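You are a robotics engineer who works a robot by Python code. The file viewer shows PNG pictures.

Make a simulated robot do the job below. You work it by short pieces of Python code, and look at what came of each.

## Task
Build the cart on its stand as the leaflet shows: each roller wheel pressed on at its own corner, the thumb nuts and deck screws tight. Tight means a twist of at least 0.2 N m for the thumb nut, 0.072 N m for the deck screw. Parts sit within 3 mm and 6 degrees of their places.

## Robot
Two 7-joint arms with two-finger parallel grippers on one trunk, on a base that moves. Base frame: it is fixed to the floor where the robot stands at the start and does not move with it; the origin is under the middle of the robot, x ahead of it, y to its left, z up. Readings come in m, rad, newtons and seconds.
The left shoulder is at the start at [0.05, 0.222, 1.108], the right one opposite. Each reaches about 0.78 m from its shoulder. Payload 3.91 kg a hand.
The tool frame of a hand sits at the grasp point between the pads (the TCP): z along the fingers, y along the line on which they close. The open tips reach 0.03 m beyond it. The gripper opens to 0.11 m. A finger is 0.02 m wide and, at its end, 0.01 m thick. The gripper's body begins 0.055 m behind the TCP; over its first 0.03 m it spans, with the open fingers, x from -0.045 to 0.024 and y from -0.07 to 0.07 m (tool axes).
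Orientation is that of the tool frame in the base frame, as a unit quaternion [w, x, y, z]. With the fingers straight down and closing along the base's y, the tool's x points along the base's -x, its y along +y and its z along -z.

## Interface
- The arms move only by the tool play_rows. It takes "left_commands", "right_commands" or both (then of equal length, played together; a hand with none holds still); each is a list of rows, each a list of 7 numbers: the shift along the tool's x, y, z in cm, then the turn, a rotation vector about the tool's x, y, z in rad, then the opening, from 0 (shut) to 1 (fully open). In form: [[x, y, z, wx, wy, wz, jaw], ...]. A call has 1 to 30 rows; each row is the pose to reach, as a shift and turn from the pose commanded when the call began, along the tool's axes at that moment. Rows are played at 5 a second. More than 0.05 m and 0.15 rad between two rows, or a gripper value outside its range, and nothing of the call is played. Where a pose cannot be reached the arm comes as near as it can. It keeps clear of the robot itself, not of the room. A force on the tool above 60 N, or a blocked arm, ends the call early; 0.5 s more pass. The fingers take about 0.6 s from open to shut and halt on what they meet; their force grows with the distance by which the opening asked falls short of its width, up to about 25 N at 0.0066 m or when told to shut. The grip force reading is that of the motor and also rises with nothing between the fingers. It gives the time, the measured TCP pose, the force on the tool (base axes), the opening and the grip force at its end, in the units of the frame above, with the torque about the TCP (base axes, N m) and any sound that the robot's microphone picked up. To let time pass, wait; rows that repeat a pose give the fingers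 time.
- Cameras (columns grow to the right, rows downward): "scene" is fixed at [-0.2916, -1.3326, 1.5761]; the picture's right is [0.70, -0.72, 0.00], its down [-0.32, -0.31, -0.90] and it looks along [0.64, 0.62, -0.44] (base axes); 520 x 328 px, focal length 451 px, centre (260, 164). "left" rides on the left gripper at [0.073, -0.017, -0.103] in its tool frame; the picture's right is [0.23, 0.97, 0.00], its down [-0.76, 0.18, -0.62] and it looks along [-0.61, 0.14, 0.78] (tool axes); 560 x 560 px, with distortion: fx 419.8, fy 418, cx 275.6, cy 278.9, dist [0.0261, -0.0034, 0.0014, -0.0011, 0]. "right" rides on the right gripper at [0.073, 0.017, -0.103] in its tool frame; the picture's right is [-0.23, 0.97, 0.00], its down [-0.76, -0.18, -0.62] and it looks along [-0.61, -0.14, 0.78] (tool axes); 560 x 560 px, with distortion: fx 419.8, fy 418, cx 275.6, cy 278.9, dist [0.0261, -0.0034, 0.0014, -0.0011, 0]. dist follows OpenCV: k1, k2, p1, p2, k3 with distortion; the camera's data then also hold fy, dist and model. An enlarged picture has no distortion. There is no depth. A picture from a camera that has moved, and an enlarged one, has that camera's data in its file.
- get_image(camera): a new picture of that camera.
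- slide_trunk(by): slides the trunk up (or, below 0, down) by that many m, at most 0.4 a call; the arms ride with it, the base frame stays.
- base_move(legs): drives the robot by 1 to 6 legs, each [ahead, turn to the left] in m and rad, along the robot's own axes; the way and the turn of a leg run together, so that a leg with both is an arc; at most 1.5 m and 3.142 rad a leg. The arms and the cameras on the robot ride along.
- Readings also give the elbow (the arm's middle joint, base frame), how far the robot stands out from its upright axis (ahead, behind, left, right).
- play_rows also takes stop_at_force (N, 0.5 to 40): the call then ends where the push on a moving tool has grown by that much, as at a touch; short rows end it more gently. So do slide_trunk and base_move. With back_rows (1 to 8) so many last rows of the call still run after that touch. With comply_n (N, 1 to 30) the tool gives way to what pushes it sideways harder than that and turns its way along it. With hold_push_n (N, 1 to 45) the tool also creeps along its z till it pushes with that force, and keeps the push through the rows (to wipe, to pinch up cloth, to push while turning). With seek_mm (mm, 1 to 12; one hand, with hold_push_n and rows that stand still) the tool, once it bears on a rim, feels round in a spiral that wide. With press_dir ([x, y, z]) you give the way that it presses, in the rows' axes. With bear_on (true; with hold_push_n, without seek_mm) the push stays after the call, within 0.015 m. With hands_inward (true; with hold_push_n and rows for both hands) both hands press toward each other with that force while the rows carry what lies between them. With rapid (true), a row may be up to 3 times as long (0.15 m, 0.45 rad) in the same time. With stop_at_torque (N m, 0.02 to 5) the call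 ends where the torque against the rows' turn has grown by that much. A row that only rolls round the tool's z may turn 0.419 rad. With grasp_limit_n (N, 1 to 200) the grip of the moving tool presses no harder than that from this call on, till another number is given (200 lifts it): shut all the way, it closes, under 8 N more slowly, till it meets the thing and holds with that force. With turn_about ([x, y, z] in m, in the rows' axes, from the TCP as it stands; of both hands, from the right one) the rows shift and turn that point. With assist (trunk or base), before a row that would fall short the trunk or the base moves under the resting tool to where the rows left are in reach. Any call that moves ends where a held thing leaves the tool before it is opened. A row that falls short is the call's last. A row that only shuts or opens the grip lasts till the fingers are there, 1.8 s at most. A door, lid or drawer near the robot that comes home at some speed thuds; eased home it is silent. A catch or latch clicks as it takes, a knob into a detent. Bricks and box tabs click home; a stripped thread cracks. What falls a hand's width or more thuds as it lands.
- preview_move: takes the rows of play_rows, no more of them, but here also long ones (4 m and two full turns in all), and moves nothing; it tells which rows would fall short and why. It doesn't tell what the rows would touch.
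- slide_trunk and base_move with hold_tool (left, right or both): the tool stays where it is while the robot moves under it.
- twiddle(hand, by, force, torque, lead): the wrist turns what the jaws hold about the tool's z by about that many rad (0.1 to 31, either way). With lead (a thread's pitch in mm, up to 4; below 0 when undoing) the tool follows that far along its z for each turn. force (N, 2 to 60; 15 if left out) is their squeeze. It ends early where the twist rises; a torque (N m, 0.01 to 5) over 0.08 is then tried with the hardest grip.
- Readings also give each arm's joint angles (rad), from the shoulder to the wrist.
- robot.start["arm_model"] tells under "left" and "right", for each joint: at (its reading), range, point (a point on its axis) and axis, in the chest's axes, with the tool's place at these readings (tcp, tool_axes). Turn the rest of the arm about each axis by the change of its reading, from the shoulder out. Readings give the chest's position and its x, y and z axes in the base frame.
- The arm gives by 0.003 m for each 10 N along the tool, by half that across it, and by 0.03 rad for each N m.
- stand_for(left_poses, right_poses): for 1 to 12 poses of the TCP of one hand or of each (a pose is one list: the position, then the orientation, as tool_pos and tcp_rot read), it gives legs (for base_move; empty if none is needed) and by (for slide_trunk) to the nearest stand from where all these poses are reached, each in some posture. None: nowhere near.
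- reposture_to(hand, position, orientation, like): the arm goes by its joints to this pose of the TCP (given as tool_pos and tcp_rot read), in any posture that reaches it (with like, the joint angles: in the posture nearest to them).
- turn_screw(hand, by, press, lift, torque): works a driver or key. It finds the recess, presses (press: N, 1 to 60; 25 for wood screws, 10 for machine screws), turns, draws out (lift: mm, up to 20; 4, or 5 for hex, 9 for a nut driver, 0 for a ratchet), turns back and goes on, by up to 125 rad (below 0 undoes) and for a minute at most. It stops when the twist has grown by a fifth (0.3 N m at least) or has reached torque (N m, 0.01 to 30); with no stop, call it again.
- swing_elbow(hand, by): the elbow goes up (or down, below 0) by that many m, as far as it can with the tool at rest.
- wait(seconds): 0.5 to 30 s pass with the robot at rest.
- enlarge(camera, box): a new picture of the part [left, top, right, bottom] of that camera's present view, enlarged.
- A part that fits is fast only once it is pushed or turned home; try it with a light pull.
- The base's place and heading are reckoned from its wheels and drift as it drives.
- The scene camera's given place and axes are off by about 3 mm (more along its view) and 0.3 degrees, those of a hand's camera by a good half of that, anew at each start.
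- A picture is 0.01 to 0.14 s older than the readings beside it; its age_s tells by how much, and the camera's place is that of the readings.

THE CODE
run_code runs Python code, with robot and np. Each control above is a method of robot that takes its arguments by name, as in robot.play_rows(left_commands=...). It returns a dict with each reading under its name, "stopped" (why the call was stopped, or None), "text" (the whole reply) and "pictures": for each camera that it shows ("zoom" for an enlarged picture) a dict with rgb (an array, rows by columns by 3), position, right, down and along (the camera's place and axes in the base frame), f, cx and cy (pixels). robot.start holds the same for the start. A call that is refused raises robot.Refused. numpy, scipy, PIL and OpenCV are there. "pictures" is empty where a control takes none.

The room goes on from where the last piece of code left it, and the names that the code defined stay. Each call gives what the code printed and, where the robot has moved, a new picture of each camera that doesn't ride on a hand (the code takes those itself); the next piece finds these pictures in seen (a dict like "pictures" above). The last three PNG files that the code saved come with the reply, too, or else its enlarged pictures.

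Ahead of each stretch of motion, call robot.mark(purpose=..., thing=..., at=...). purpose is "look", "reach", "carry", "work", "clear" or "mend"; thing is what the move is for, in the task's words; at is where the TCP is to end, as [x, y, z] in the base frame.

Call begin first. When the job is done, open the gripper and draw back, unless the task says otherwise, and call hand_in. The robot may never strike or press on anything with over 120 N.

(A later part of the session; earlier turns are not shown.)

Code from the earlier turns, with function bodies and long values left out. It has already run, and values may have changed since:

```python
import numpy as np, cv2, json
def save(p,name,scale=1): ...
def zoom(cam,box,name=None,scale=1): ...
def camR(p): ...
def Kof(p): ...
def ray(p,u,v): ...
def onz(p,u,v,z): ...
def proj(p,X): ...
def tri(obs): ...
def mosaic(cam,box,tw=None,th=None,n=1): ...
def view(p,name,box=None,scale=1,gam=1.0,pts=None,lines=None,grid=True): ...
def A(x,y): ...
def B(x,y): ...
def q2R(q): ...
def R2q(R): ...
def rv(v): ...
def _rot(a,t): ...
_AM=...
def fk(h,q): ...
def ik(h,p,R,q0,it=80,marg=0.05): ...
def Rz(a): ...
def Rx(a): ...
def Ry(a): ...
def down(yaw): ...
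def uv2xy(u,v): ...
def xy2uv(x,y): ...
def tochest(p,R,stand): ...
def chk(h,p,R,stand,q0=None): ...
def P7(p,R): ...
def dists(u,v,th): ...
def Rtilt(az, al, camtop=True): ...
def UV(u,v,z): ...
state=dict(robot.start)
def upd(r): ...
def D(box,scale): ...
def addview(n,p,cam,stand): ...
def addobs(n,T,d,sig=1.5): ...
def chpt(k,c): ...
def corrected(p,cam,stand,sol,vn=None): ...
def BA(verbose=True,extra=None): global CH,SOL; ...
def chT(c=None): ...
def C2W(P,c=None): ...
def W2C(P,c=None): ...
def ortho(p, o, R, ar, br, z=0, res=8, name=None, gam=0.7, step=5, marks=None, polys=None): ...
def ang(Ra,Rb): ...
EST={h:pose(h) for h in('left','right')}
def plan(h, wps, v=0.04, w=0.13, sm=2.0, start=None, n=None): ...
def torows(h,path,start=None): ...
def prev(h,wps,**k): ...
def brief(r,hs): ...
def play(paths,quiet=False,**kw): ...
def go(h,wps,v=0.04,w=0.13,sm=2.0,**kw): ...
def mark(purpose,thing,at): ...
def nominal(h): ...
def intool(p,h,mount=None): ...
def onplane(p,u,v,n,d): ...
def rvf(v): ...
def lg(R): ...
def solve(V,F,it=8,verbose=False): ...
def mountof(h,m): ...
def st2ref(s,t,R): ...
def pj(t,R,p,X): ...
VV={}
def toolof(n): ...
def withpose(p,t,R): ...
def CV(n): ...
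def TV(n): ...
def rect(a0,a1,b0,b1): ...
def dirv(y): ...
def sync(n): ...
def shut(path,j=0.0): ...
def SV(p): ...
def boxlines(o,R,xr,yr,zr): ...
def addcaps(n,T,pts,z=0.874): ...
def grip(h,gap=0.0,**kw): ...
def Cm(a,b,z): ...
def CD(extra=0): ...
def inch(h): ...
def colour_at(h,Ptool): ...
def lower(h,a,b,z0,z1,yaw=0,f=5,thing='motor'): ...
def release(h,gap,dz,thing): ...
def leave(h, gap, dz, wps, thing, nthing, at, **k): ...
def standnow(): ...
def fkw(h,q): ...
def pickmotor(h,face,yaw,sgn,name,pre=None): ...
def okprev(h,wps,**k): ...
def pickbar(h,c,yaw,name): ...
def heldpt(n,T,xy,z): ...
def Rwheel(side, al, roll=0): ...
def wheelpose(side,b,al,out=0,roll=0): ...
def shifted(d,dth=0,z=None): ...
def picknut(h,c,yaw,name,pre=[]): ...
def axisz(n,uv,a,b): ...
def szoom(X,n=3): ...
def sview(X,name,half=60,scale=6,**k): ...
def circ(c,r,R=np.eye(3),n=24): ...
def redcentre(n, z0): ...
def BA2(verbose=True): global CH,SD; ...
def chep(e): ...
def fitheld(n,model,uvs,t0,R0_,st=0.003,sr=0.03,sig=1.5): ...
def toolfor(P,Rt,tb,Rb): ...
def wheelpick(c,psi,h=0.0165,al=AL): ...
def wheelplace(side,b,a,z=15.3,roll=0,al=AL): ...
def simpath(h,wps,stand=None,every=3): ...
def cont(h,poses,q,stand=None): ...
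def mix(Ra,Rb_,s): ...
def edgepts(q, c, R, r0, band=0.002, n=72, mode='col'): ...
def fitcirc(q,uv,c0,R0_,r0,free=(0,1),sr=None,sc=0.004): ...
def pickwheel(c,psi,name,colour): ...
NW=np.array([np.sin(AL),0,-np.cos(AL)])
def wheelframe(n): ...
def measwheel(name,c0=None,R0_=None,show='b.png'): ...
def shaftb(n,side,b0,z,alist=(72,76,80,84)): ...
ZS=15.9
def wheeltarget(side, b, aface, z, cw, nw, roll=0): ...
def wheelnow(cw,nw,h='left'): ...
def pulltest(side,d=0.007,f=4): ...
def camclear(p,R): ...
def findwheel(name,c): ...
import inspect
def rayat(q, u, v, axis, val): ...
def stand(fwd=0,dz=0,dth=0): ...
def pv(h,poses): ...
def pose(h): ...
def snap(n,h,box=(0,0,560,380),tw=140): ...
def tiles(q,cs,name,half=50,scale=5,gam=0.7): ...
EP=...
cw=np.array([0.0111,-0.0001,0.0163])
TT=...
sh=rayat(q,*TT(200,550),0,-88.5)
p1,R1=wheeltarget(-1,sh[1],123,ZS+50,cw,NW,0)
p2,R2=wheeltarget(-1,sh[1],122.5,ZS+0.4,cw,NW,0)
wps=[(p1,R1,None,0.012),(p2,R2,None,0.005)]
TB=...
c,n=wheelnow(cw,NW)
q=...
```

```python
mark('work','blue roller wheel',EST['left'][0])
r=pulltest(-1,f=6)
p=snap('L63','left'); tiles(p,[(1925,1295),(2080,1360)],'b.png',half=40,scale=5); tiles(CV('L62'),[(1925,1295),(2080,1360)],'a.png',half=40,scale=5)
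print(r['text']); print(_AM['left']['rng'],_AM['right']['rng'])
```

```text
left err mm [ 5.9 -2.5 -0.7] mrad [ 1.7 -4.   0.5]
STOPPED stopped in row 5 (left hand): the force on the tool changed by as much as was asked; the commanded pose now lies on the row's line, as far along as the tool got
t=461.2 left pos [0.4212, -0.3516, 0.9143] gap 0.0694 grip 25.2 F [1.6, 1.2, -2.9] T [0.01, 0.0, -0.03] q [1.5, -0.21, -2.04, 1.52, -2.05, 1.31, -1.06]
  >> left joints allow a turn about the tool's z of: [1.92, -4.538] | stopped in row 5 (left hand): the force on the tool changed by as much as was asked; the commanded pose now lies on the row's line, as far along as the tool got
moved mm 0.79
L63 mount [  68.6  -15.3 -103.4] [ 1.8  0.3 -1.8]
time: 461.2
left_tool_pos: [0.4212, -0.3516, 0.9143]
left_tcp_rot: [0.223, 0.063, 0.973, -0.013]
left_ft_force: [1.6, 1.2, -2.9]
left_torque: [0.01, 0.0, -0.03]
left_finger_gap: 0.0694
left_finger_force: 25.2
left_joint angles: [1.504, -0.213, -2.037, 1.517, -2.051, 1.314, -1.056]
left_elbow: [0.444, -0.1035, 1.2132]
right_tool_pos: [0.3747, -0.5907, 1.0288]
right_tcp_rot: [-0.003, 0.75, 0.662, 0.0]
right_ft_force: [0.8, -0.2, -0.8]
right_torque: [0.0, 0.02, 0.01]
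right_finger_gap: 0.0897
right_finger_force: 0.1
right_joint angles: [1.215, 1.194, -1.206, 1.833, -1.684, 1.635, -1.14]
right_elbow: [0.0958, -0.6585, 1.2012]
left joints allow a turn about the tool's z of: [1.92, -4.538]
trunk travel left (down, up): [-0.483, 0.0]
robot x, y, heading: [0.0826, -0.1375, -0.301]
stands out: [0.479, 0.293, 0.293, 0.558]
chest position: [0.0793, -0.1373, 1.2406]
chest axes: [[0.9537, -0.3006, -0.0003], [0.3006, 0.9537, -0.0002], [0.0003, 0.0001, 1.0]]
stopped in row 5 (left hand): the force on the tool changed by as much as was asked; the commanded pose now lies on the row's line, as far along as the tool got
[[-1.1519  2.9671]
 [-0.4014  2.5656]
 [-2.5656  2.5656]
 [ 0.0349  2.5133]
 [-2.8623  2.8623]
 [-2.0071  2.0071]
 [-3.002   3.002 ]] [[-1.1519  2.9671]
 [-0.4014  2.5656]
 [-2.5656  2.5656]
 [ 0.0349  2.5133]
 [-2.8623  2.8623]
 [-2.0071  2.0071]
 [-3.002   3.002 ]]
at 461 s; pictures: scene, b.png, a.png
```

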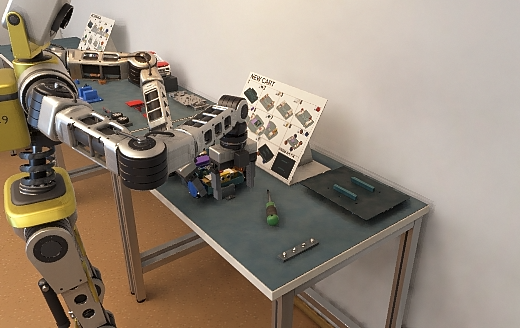

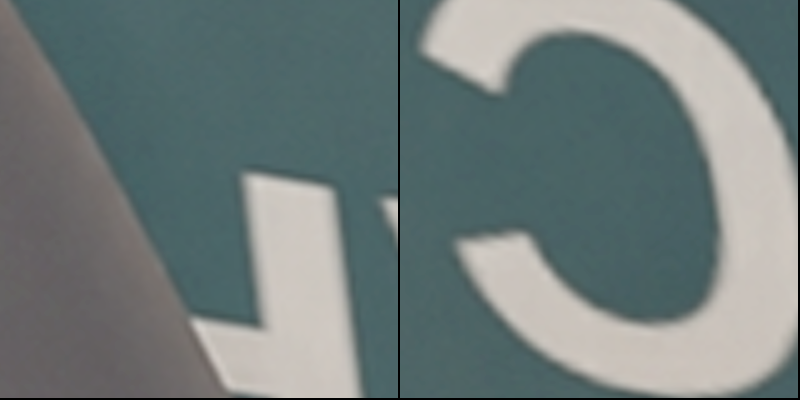

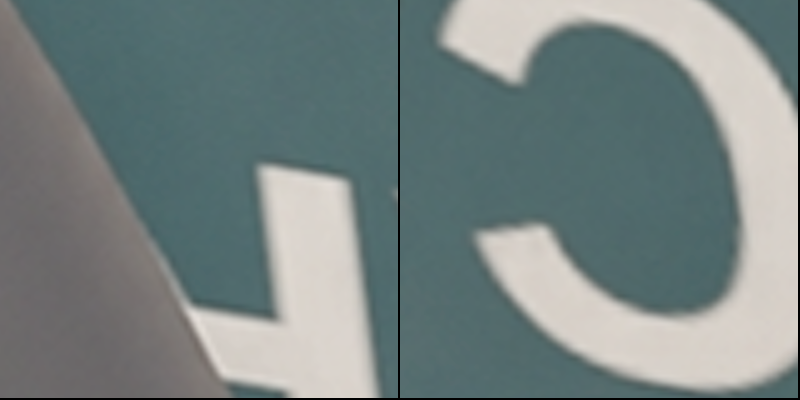

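```python
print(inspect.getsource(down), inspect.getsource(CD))
posts=[(-54.1,58.2),(54.1,58.2),(54.1,-58.2),(-54.1,-58.2)]
qr0=np.array(state['right_joint angles'])
def evalstand(x,y,thd,z=1.2375):
    S=(x,y,np.radians(thd),z); Rd=down(np.radians(-97))
    q,e,Ps=chk('right',np.array([0.79,-0.685,0.903]),Rd,S,qr0); out=['deck',round(e*1000),round(q[3],2)]
    q,e,Ps=chk('right',Cm(0,0,92),Rd,S,qr0); out+=['place',round(e*1000),np.round(q,1).tolist()]
    for a,b in posts:
        q,e,Ps=chk('left',Cm(a,b,235),down(np.radians(120)),S,np.array([1.5,0.8,-1.6,2,-1.5,1.6,0])); out+=[round(e*1000),np.round(q[[1,3,5]],1).tolist()]
    return out
for s in [(0.20,-0.33,0),(0.20,-0.27,10),(0.21,-0.22,18),(0.20,-0.30,5),(0.19,-0.36,0)]: print(s,evalstand(*s))
```

```text
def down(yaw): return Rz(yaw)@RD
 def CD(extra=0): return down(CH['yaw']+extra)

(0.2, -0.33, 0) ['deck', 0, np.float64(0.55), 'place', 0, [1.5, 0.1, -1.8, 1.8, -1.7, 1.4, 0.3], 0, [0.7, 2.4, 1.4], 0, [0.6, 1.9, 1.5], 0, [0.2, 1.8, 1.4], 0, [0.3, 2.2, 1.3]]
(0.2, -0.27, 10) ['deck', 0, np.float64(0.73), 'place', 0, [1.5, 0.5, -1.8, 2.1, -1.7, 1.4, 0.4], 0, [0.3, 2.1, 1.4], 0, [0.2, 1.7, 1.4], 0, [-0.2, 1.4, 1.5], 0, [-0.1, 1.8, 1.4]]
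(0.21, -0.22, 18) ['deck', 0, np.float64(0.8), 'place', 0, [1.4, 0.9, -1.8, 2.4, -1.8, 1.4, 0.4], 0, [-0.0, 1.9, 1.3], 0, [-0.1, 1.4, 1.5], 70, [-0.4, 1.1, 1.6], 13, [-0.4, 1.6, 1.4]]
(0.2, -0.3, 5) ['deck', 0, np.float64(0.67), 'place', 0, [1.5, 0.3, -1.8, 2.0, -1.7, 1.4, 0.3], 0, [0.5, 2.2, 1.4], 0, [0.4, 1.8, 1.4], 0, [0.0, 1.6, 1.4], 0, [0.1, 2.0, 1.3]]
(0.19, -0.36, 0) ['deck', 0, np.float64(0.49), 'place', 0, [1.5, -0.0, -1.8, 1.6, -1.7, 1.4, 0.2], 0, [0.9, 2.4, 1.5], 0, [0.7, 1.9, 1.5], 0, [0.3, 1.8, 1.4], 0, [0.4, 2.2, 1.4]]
at 461 s; pictures: none, as the robot has not moved
```

```python
q=CV('L58')
for uv in [(1903,490),(1903,712),(2035,800)]: print(np.round(onz(q,*uv,0.0),2),np.round(onz(q,*uv,0.3),2))
def campose(h,cam,R):
    tm,Rm=mountof(h,VV['M'+h]); return cam-R@tm
SF=(0.20,-0.30,np.radians(5))
Rk=Rtilt(np.radians(-92),np.radians(66)); pk=campose('left',Cm(-45,262,280),Rk); print(pk,np.round(W2C(pk)*1000))
def between(Sa,Sb,p,R):
    # pose (p,R) at stand Sa -> where the same arm posture lies at stand Sb
    Q=Rz(Sb[2]-Sa[2]); return Q@(p-np.array([Sa[0],Sa[1],0]))+np.array([Sb[0],Sb[1],0]),Q@R
s=standnow(); t_,R_=st2ref(VV['S2'],np.array([s[0],s[1],0]),Rz(s[2])); SN=(t_[0],t_[1],np.arctan2(R_[1,0],R_[0,0])); print(SN,s)
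pk0,Rk0=between(SF,SN,pk,Rk); print(pk0)
p0,R0=EST['left']
wps=[(p0+[0,0,0.07],None,None,0.035),(np.array([0.44,-0.22,1.04]),mix(R0,Rk0,0.45)),(pk0,Rk0)]
simpath('left',wps,every=4); okprev('left',wps)
# what the left camera would see
tm,Rm=mountof('left',VV['Mleft']); qq=withpose(CV('L62'),pk+Rk@tm,Rk@Rm)
for X in [(-100,135,62),(100,135,62),(100,-135,62),(-100,-135,62),(-64,0,62),(64,0,62),(-54,58,62),(54,58,62)]: print(X,np.round(proj(qq,Cm(*X))[0]))
view(seen['scene'],'a.png',scale=2.5)
```

```text
[-0.35 -1.28  0.  ] [-0.1 -0.9  0.3]
[-0.31 -1.    0.  ] [-0.07 -0.7   0.3 ]
[-0.43 -0.94  0.  ] [-0.16 -0.65  0.3 ]
[ 0.4965 -0.074   1.0508] [-56. 195. 172.]
(np.float64(0.07734304707274223), np.float64(-0.1351816188155467), np.float64(-0.3075650011675544)) (0.0793, -0.1373, np.float64(-0.30533680890994874), 1.2406)
[ 0.438  -0.0406  1.0508]
0 0.0 [ 1.44 -0.17 -1.94  1.54 -2.12  1.41 -1.1 ] elbow z 1.2
4 0.0 [ 1.58  0.05 -1.78  1.77 -1.9   1.4  -1.05] elbow z 1.24
8 0.0 [ 1.53  0.49 -1.62  1.98 -1.66  1.24 -1.03] elbow z 1.23
12 0.0 [ 1.35  0.92 -1.46  2.09 -1.34  1.09 -1.16] elbow z 1.2
16 0.0 [ 1.08  1.3  -1.33  2.09 -0.85  0.99 -1.47] elbow z 1.2
19 0.0 [ 0.94  1.45 -1.3   2.04 -0.56  1.02 -1.65] elbow z 1.21
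20 rows: every row is in reach
(-100, 135, 62) [1307. 1130.]
(100, 135, 62) [-45. 759.]
(100, -135, 62) [ 589. -184.]
(-100, -135, 62) [1458.  110.]
(-64, 0, 62) [1217.  461.]
(64, 0, 62) [540. 250.]
(-54, 58, 62) [1109.  671.]
(54, 58, 62) [479. 484.]
at 461 s; pictures: scene, a.png
```

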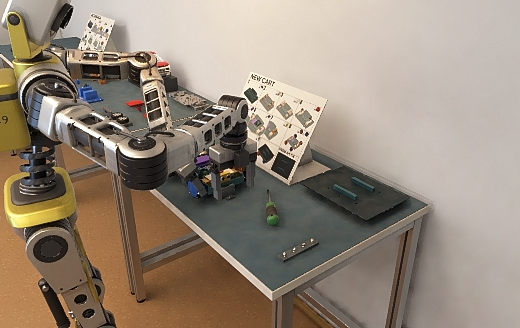

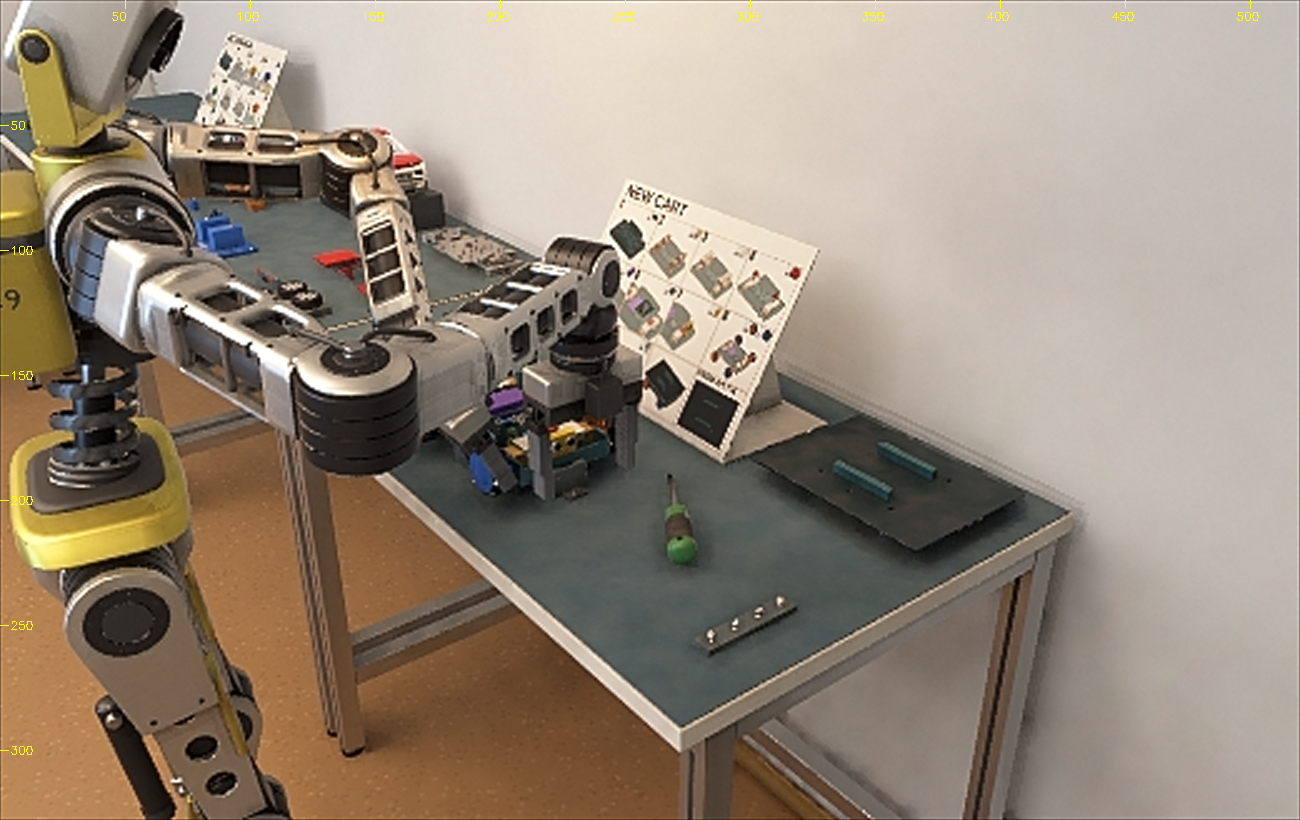

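```python
Rk=Rtilt(np.radians(-92),np.radians(70)); pk=campose('left',Cm(0,270,280),Rk); print(pk,np.round(W2C(pk)*1000))
qq=withpose(CV('L62'),pk+Rk@tm,Rk@Rm); print([np.round(proj(qq,Cm(*X))[0]).tolist() for X in [(-100,135,62),(100,135,62),(100,-135,62),(-100,-135,62),(-54,58,62),(54,58,62)]])
pk0,Rk0=between(SF,SN,pk,Rk)
wps=[(p0+[0,0,0.07],None,None,0.035),(np.array([0.45,-0.22,1.04]),mix(R0,Rk0,0.45),0.095),(pk0,Rk0,0.11)]
dx,dy=SF[0]-SN[0],SF[1]-SN[1]; az=np.arctan2(dy,dx); legs=[[0,az-SN[2]],[float(np.hypot(dx,dy)),0],[0,SF[2]-az]]; print(np.round(legs,3))
if okprev('left',wps):
    pre=release('left',0.084,0.07,'blue roller wheel'); play({'left':pre},quiet=True)
    mark('clear','blue roller wheel',pk0); r=go('left',wps); EP+=1
    p=snap('L64','left'); view(p,'a.png',gam=0.7,scale=0.5)
```

```text
[ 0.5419 -0.0793  1.0557] [-10. 196. 177.]
[[1567.0, 1271.0], [281.0, 929.0], [784.0, 37.0], [1592.0, 297.0], [1335.0, 829.0], [741.0, 659.0]]
[[ 0.    -0.623]
 [ 0.205  0.   ]
 [ 0.     1.018]]
20 rows: every row is in reach
left err mm [-0.3  1.3  3.4] mrad [-0.7 -1.3  0.6]
t=466.1 left pos [0.4794, -0.0629, 1.0591] gap 0.1086 grip 0.1 F [-0.8, -0.2, 0.7] T [0.0, 0.04, -0.04] q [1.03, 1.3, -1.35, 1.87, -0.49, 1.07, -1.66]
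  >> left joints allow a turn about the tool's z of: [1.396, -4.887]
L64 mount [  72.1  -18.8 -104.7] [-1.5  0.   1.3]
at 466 s; pictures: scene, a.png
```

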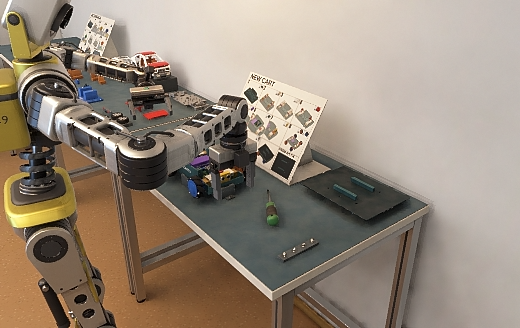

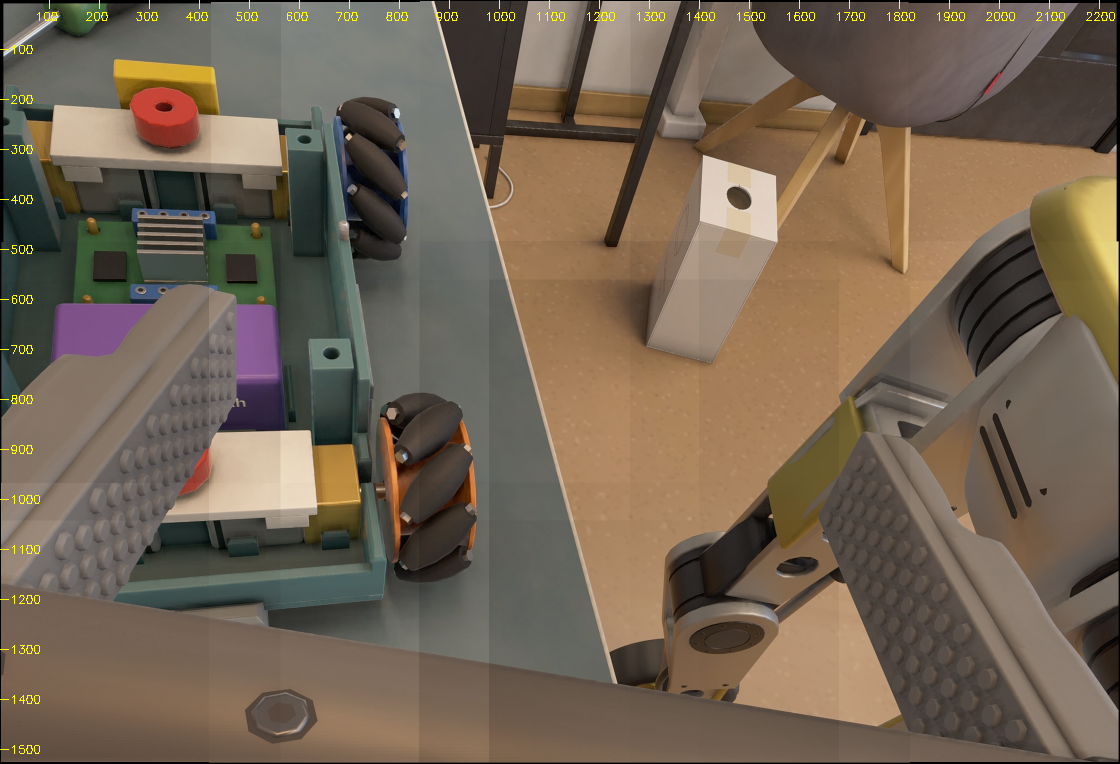

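```python
from scipy.optimize import least_squares
def drive(S,legs):
    x,y,th=S; tr=[]
    for d,t in legs:
        for k in range(50): x+=d/50*np.cos(th+t/100); y+=d/50*np.sin(th+t/100); th+=t/50; tr.append((x,y,th))
    return np.array(tr)
f=lambda v:drive(SN,[[0.02,v[0]],[v[1],0],[0.08,v[2]]])[-1]-np.array(SF)
v=least_squares(f,[-0.8,0.12,1.2]).x; legs=[[0.02,float(v[0])],[float(v[1]),0],[0.08,float(v[2])]]; print(np.round(legs,3))
tr=drive(SN,legs); n=np.array([np.cos(np.radians(-7.76)),np.sin(np.radians(-7.76))])
print([(round(float((np.array([0.295,-0.803])-t[:2])@n),3),round(np.degrees(t[2]))) for t in tr[99::10]])
mark('reach','deck',[0.79,-0.685,0.904])
r=upd(robot.base_move(legs=legs)); print(r['stopped'],state['robot x, y, heading'],standnow())
STAND=3; VV['S3']=VV['S2'].copy()
for h in('left','right'): EST[h]=pose(h); print(h,EST[h][0])
p=snap('L65','left'); view(p,'a.png',gam=0.7,scale=0.5)
p=snap('R22','right'); view(p,'b.png',gam=0.7,scale=0.5)
```

```text
[[ 0.02  -0.883]
 [ 0.121  0.   ]
 [ 0.08   1.278]]
[(0.23, -68), (0.221, -54), (0.208, -39), (0.194, -24), (0.178, -10), (0.162, 5)]
None [0.2027, -0.2942, 0.079] (0.2038, -0.2971, np.float64(0.07898071377852704), 1.2408)
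left [ 0.5469 -0.079   1.0572]
right [ 0.6456 -0.6051  1.0296]
L65 mount [  72.3  -18.7 -104. ] [-0.6  4.1  2. ]
R22 mount [  71.3   17.9 -103.4] [ 3.6 -2.1 -3.4]
at 473 s; pictures: scene, a.png, b.png
```

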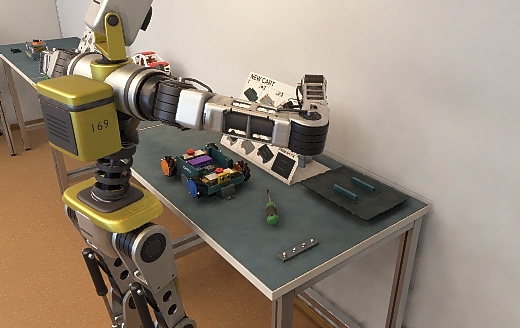

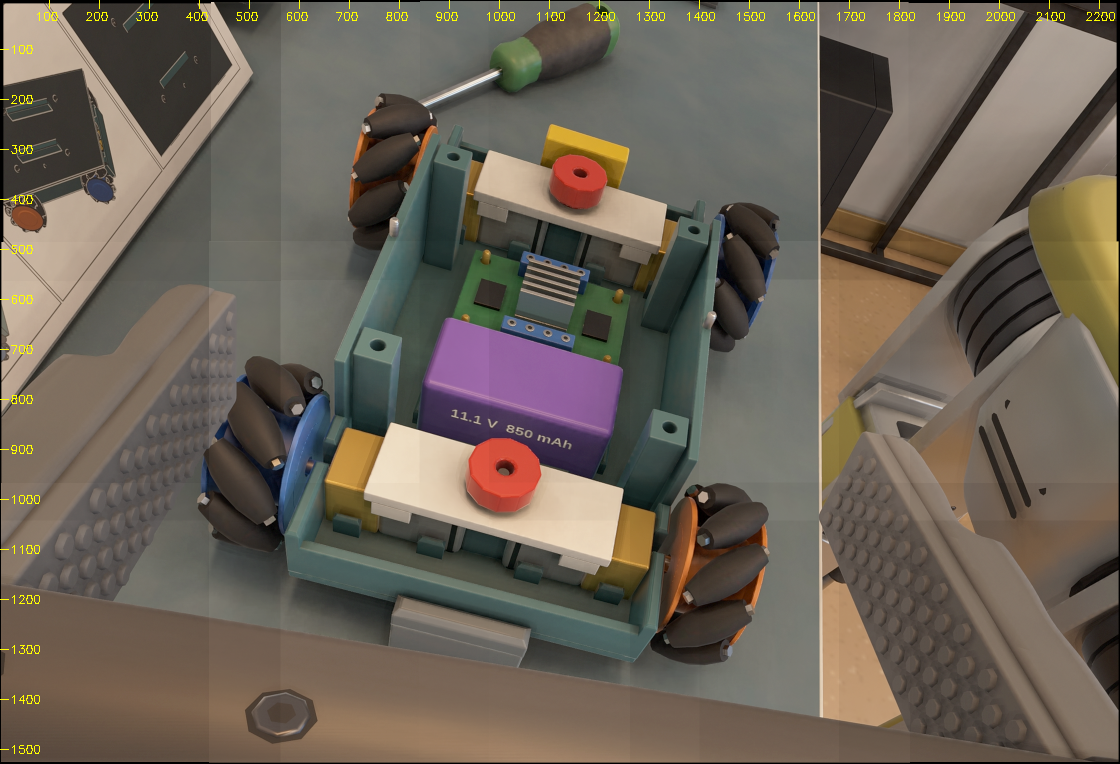

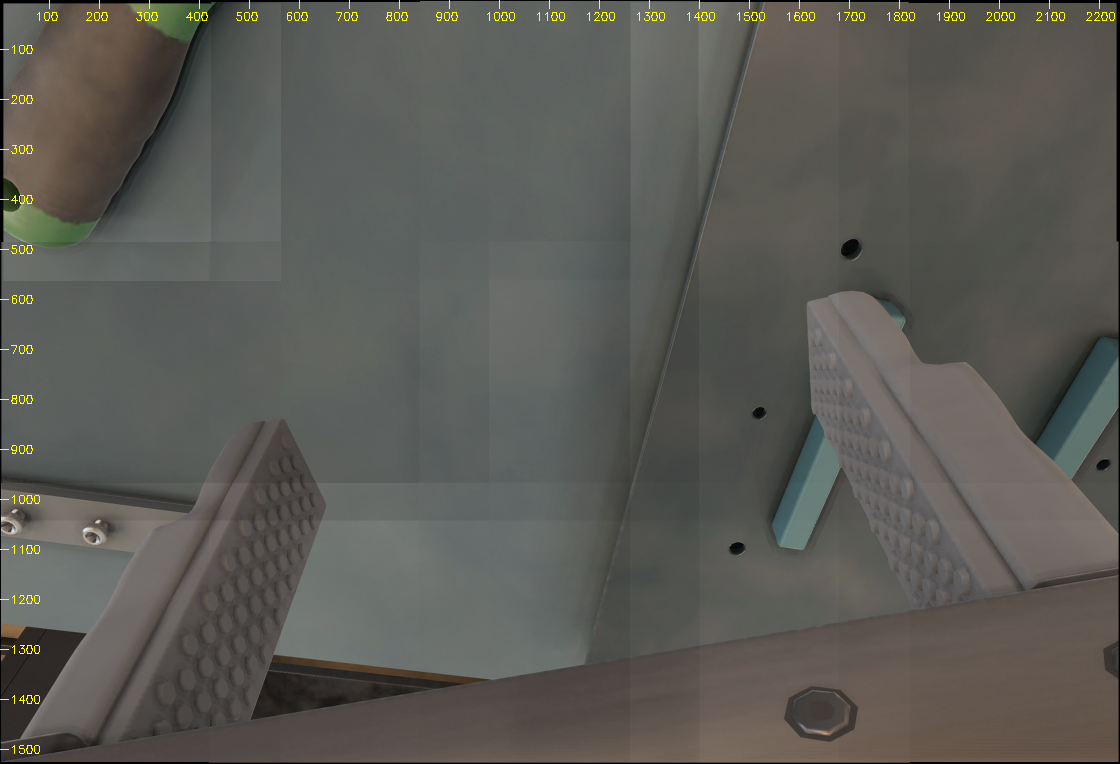

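```python
q=CV('L65')
TT=tiles(q,[(1338,856),(756,690),(906,312),(1388,460),(1420,635),(790,445),(1266,1318),(578,1140),(500,143)],'a.png',half=33,scale=6)
q=CV('R22')
TR=tiles(q,[(1703,498),(1518,825),(1475,1097),(2207,930),(25,1045),(190,1065)],'b.png',half=33,scale=6)
for k in ['s1','s2','s3','s4','dhole']: print(k,np.round(proj(q,VV['P'+k])[0]))
```

```text
s1 [-114. 1052.]
s2 [  54. 1071.]
s3 [ 220. 1090.]
s4 [ 387. 1108.]
dhole [ 49. 418.]
at 473 s; pictures: a.png, b.png
```

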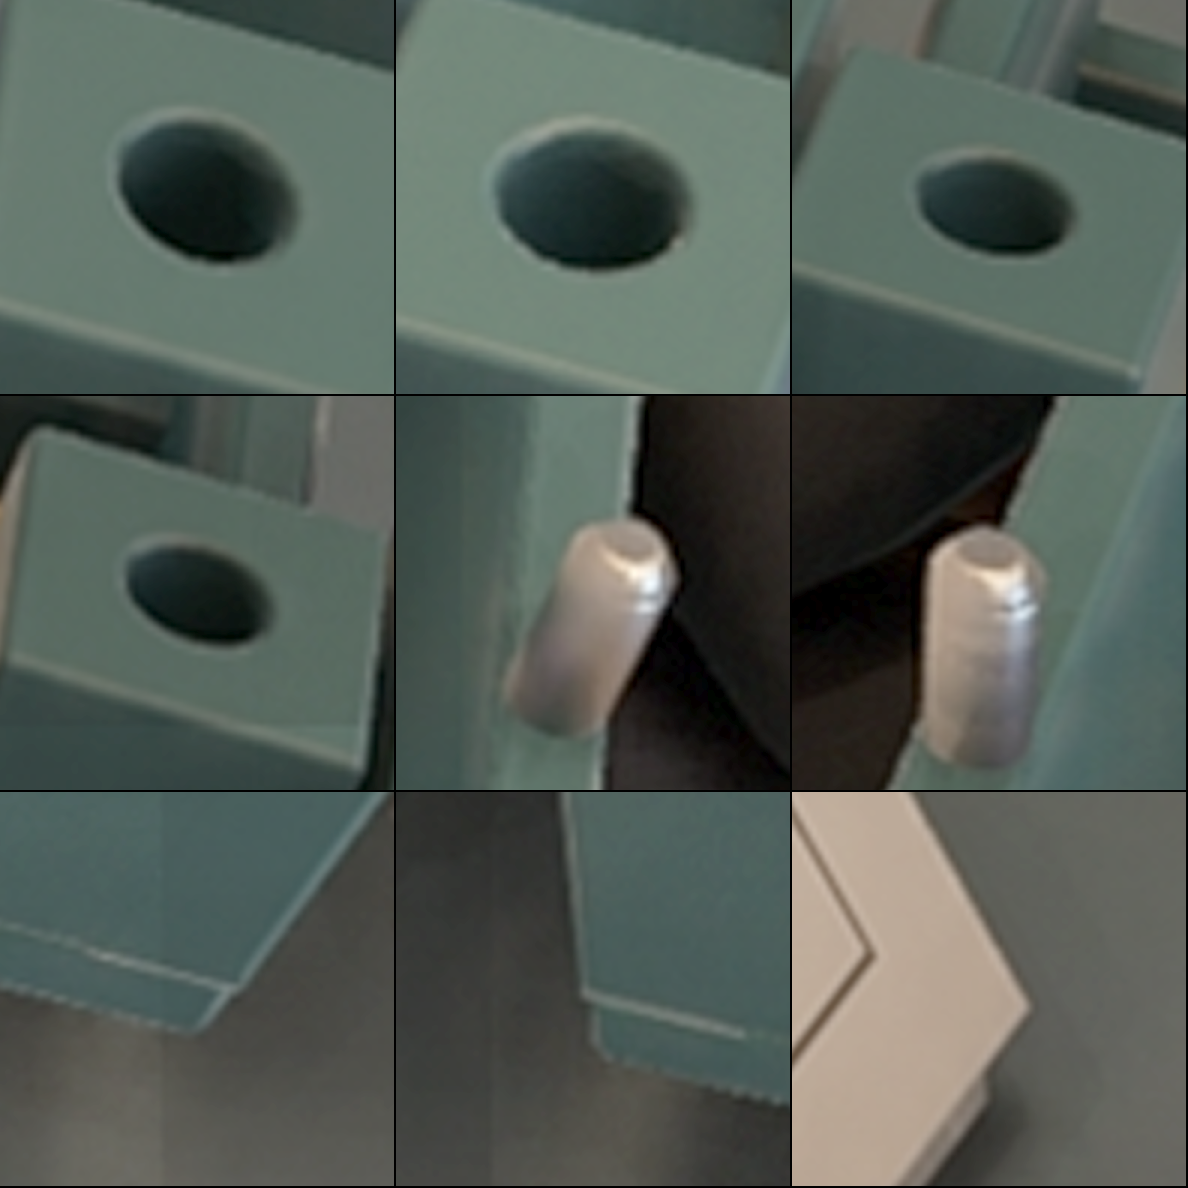

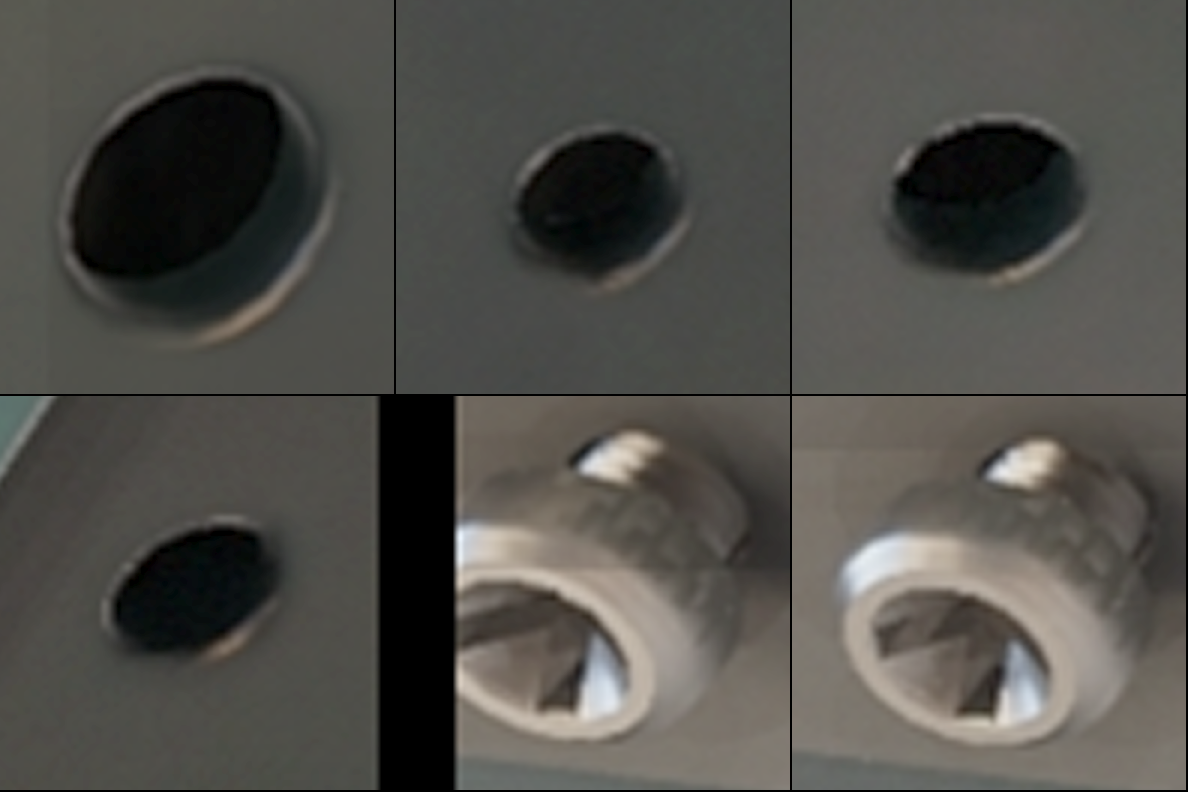

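```python
addobs('L65',TT,{'postNL':(207,187),'postFL':(593,194),'postFR':(995,204),'postNR':(199,591),'pinN':(628,541),'pinF':(985,549),'cNL':(202,1034),'cFL':(600,1056)},sig=1.0)
addobs('L65',TT,{'leafR':(1031,1007)},sig=2)
addobs('R22',TR,{'s2':(538,653),'s3':(960,658)},sig=2)
DK={'R22':{(-54.1,58.2):TR(197,205),(-64.25,0):TR(600,208),(-54.1,-58.2):TR(987,200),(54.1,-58.2):TR(193,590)}}
BA2(0); sync('L65'); sync('R22'); print(np.round(VV['S3']*1000,2),np.round(VV['E%d'%EP]*1000,2),CH['x'],CH['y'],CH['yaw'])
def fitdeck(obs,x0=(0.79,-0.685,0.871,-0.13)):
    def f(x):
        return np.concatenate([proj(CV(n),x[:3]+Rz(x[3])@np.array([a,b,0])/1000)[0]-np.array(uv) for n,d in obs.items() for (a,b),uv in d.items()])
    s=least_squares(f,x0,x_scale=0.001); print(np.round(s.x,4),np.round(s.fun,1)); return s.x
dk=fitdeck(DK)
ortho(CV('R22'),dk[:3],Rz(dk[3]),(-110,60),(-80,80),0,5,'a.png',step=5);
```

```text
[-3.37 -1.01 13.96] [-1.11 -0.24  4.83] 0.5258964602871601 -0.27530772270683596 -0.12253688217994015
[ 0.7931 -0.6601  0.871   0.1615] [-76.7 -37.2  24.7 -15.2 110.9 -24.7 -39.2  87. ]
at 473 s; pictures: a.png
```

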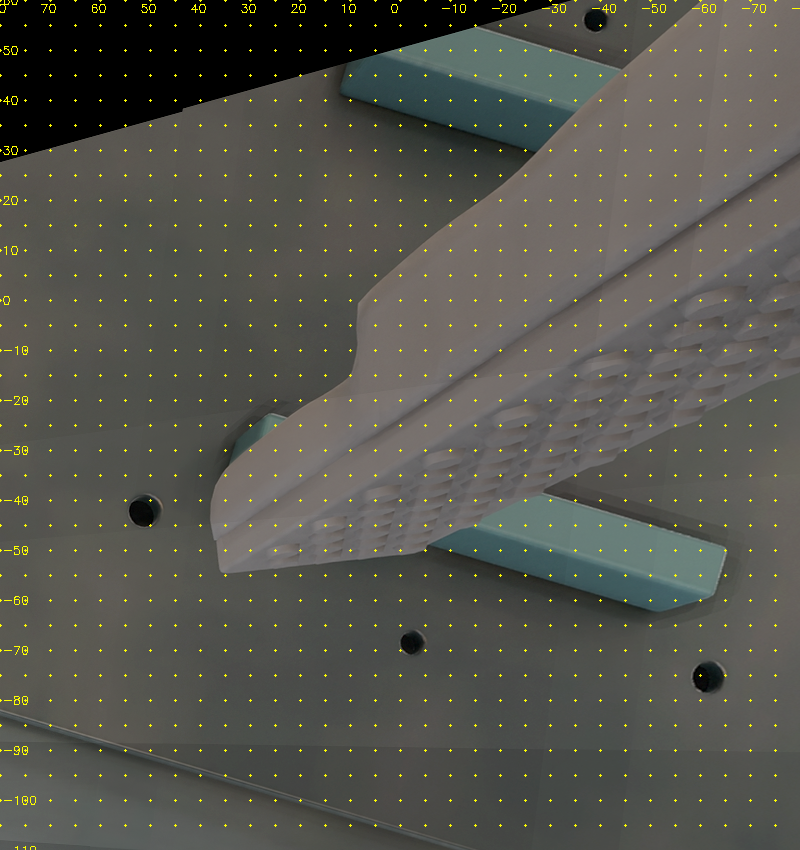

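```python
DK={'R22':{(-54.1,58.2):TR(197,205),(-64.25,0):TR(600,208),(-54.1,-58.2):TR(987,200),(64.25,0):TR(193,590)}}
dk=fitdeck(DK)
ortho(CV('R22'),dk[:3],Rz(dk[3]),(-110,80),(-80,80),0,4,'a.png',step=5);
ortho(CV('R22'),dk[:3],Rz(dk[3]),(-60,60),(-60,60),12,6,'b.png',step=5);
z=szoom(dk[:3]); view(z,'c.png',gam=0.6,scale=0.7)
```

```text
[ 0.7888 -0.6801  0.8736 -0.1248] [ 0.1 -0.  -0.5 -0.2  0.5  0.1 -0.1  0.2]
at 473 s; pictures: a.png, b.png, c.png
```

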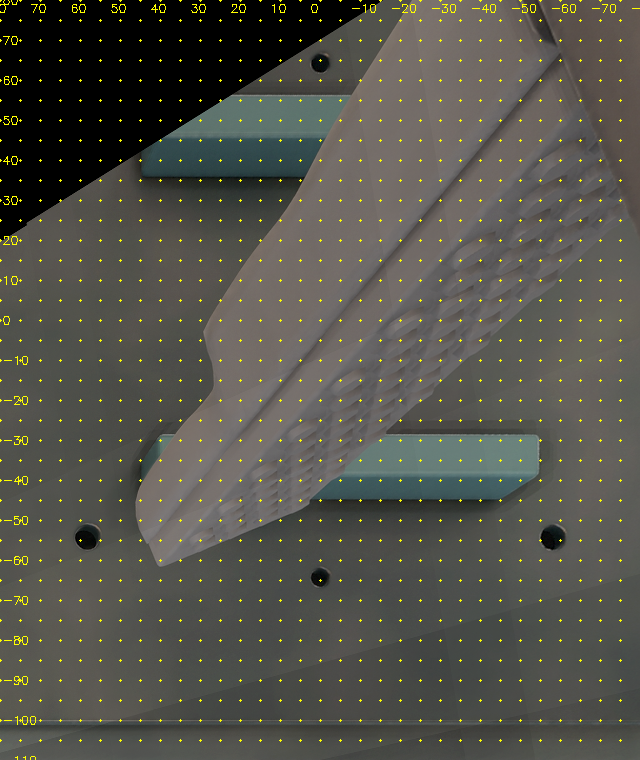

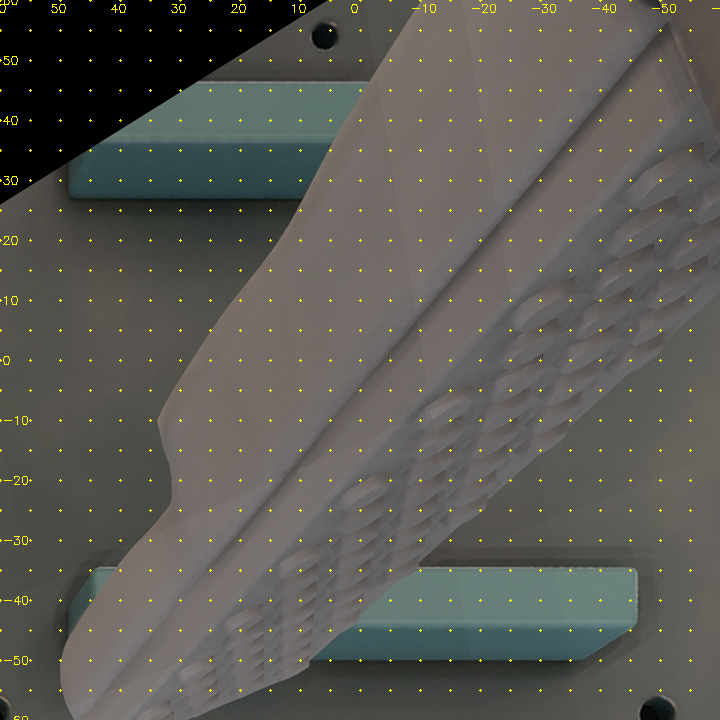

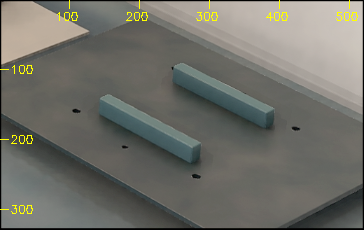

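```python
Rd=down(dk[3]-np.pi/2); pd=dk[:3]+[0,0,0.0325]
wps=[(pd+[-0.015,0.008,0.06],Rd,0.11),(pd+[0,0,0.03],Rd,None,0.02)]
if okprev('right',wps+[(pd,Rd)]):
    mark('reach','deck',pd); r=go('right',wps)
    p=snap('R23','right'); q=CV('R23'); view(p,'a.png',gam=0.7,scale=0.5)
    HL=[(-54.1,58.2),(54.1,58.2),(-54.1,-58.2),(54.1,-58.2),(-64.25,0),(64.25,0)]
    uvs=[proj(q,dk[:3]+Rz(dk[3])@np.array([a,b,0])/1000)[0] for a,b in HL]; print(np.round(uvs))
    TR=tiles(q,uvs,'b.png',half=50,scale=4)
```

```text
9 rows: every row is in reach
right err mm [ 0.2 -0.6  0.4] mrad [ 1.3 -1.5  4.3]
t=474.9 right pos [0.7869, -0.6838, 0.9365] gap 0.1087 grip 0.0 F [0.3, 0.6, -0.1] T [0.0, 0.01, -0.02] q [1.2, 0.78, -1.24, 0.83, -1.81, 1.44, -1.34]
  >> right joints allow a turn about the tool's z of: [4.363, -1.571]
R23 mount [  72.4   16.5 -102.4] [ 2.1 -0.   0.6]
[[ 331.  183.]
 [1594. -176.]
 [ 787. 1176.]
 [1644. 1017.]
 [ 516.  795.]
 [1730.  523.]]
at 475 s; pictures: scene, a.png, b.png
```

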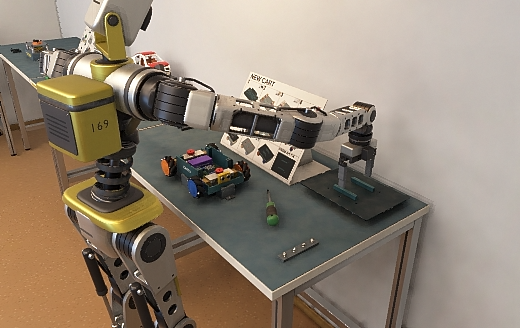

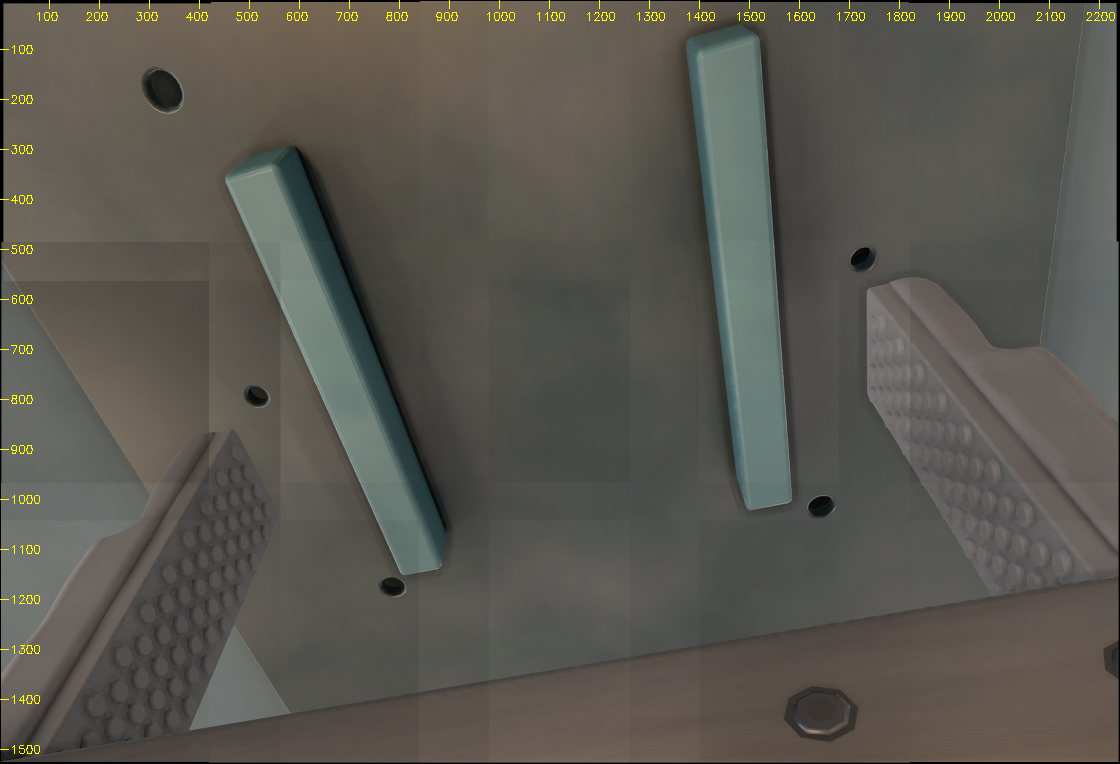

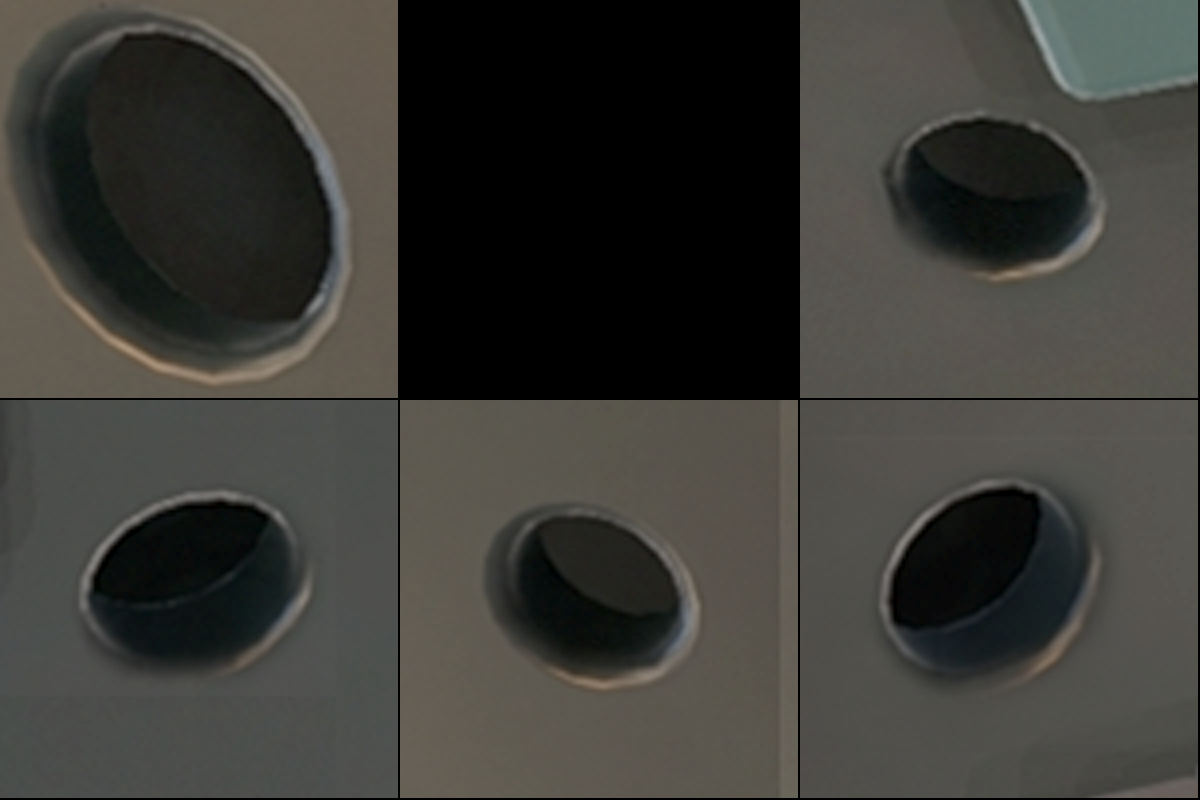

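```python
def pnp(q,d,t0,R0_,sr=None):
    X=np.array([[k[0],k[1],k[2] if len(k)>2 else 0] for k in d])/1000; U=np.array(list(d.values()))
    def f(x):
        r=(proj(q,t0+x[:3]+X@(R0_@rvf(x[3:])).T)-U).ravel()
        return r if sr is None else np.r_[r,x[3:5]/sr]
    s=least_squares(f,np.zeros(6),x_scale=0.001); print('res px',np.round(s.fun,1)); return t0+s.x[:3],R0_@rvf(s.x[3:])
sync('R23'); t,R=EST['right']
d={HL[0]:TR(178,196),HL[2]:TR(995,195),HL[3]:TR(196,583),HL[4]:TR(592,595),HL[5]:TR(990,582)}
td,Rdk=pnp(CV('R23'),d,dk[:3],Rz(dk[3]),sr=0.005); print(td,np.round(lg(Rdk)*1000,1))
Rd=Rdk@down(-np.pi/2); Rd=down(lg(Rdk)[2]-np.pi/2); pd=td+[0,0,0.0322]
r=go('right',[(pd+[0,0,0.01],Rd,None,0.012),(pd,Rd,None,0.005)],sm=1,stop_at_force=4)
if not r['stopped']:
    grip('right',0,grasp_limit_n=200)
    p=snap('R24','right'); view(p,'a.png',gam=0.7,scale=0.5); q=CV('R24')
    uvs=[proj(q,td+Rdk@np.array([a,b,0])/1000)[0] for a,b in HL]; print(np.round(uvs))
```

```text
res px [ 0.1 -0.2  0.6 -0.2 -0.4  0.5 -0.3  0.3 -0.  -0.4  0.4 -0. ]
[ 0.7886 -0.6797  0.8735] [   1.8   -0.4 -122.2]
right err mm [-0.   0.3 -0.1] mrad [-5.5  3.1  1.7]
t=476.5 right pos [0.7865, -0.6824, 0.9056] gap 0.1087 grip 0.1 F [-0.1, 0.2, 0.2] T [0.02, 0.0, 0.0] q [1.17, 0.73, -1.25, 0.74, -1.81, 1.38, -1.37]
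  >> right joints allow a turn about the tool's z of: [4.363, -1.571]
right err mm [-0.1  1.   0.4] mrad [-4.2  1.6 -6.7]
t=477.4 right pos [0.7864, -0.6817, 0.9061] gap 0.0898 grip 24.7 F [-0.1, -0.5, -0.5] T [0.09, -0.01, -0.08] q [1.16, 0.73, -1.25, 0.74, -1.81, 1.38, -1.36]
  >> right joints allow a turn about the tool's z of: [4.363, -1.571]
R24 mount [  72.5   16.4 -102.7] [ 0.6 -0.6 -0.5]
[[ 200.  290.]
 [1706. -149.]
 [ 768. 1351.]
 [1728. 1183.]
 [ 449.  960.]
 [1843.  654.]]
at 477 s; pictures: scene, a.png
```

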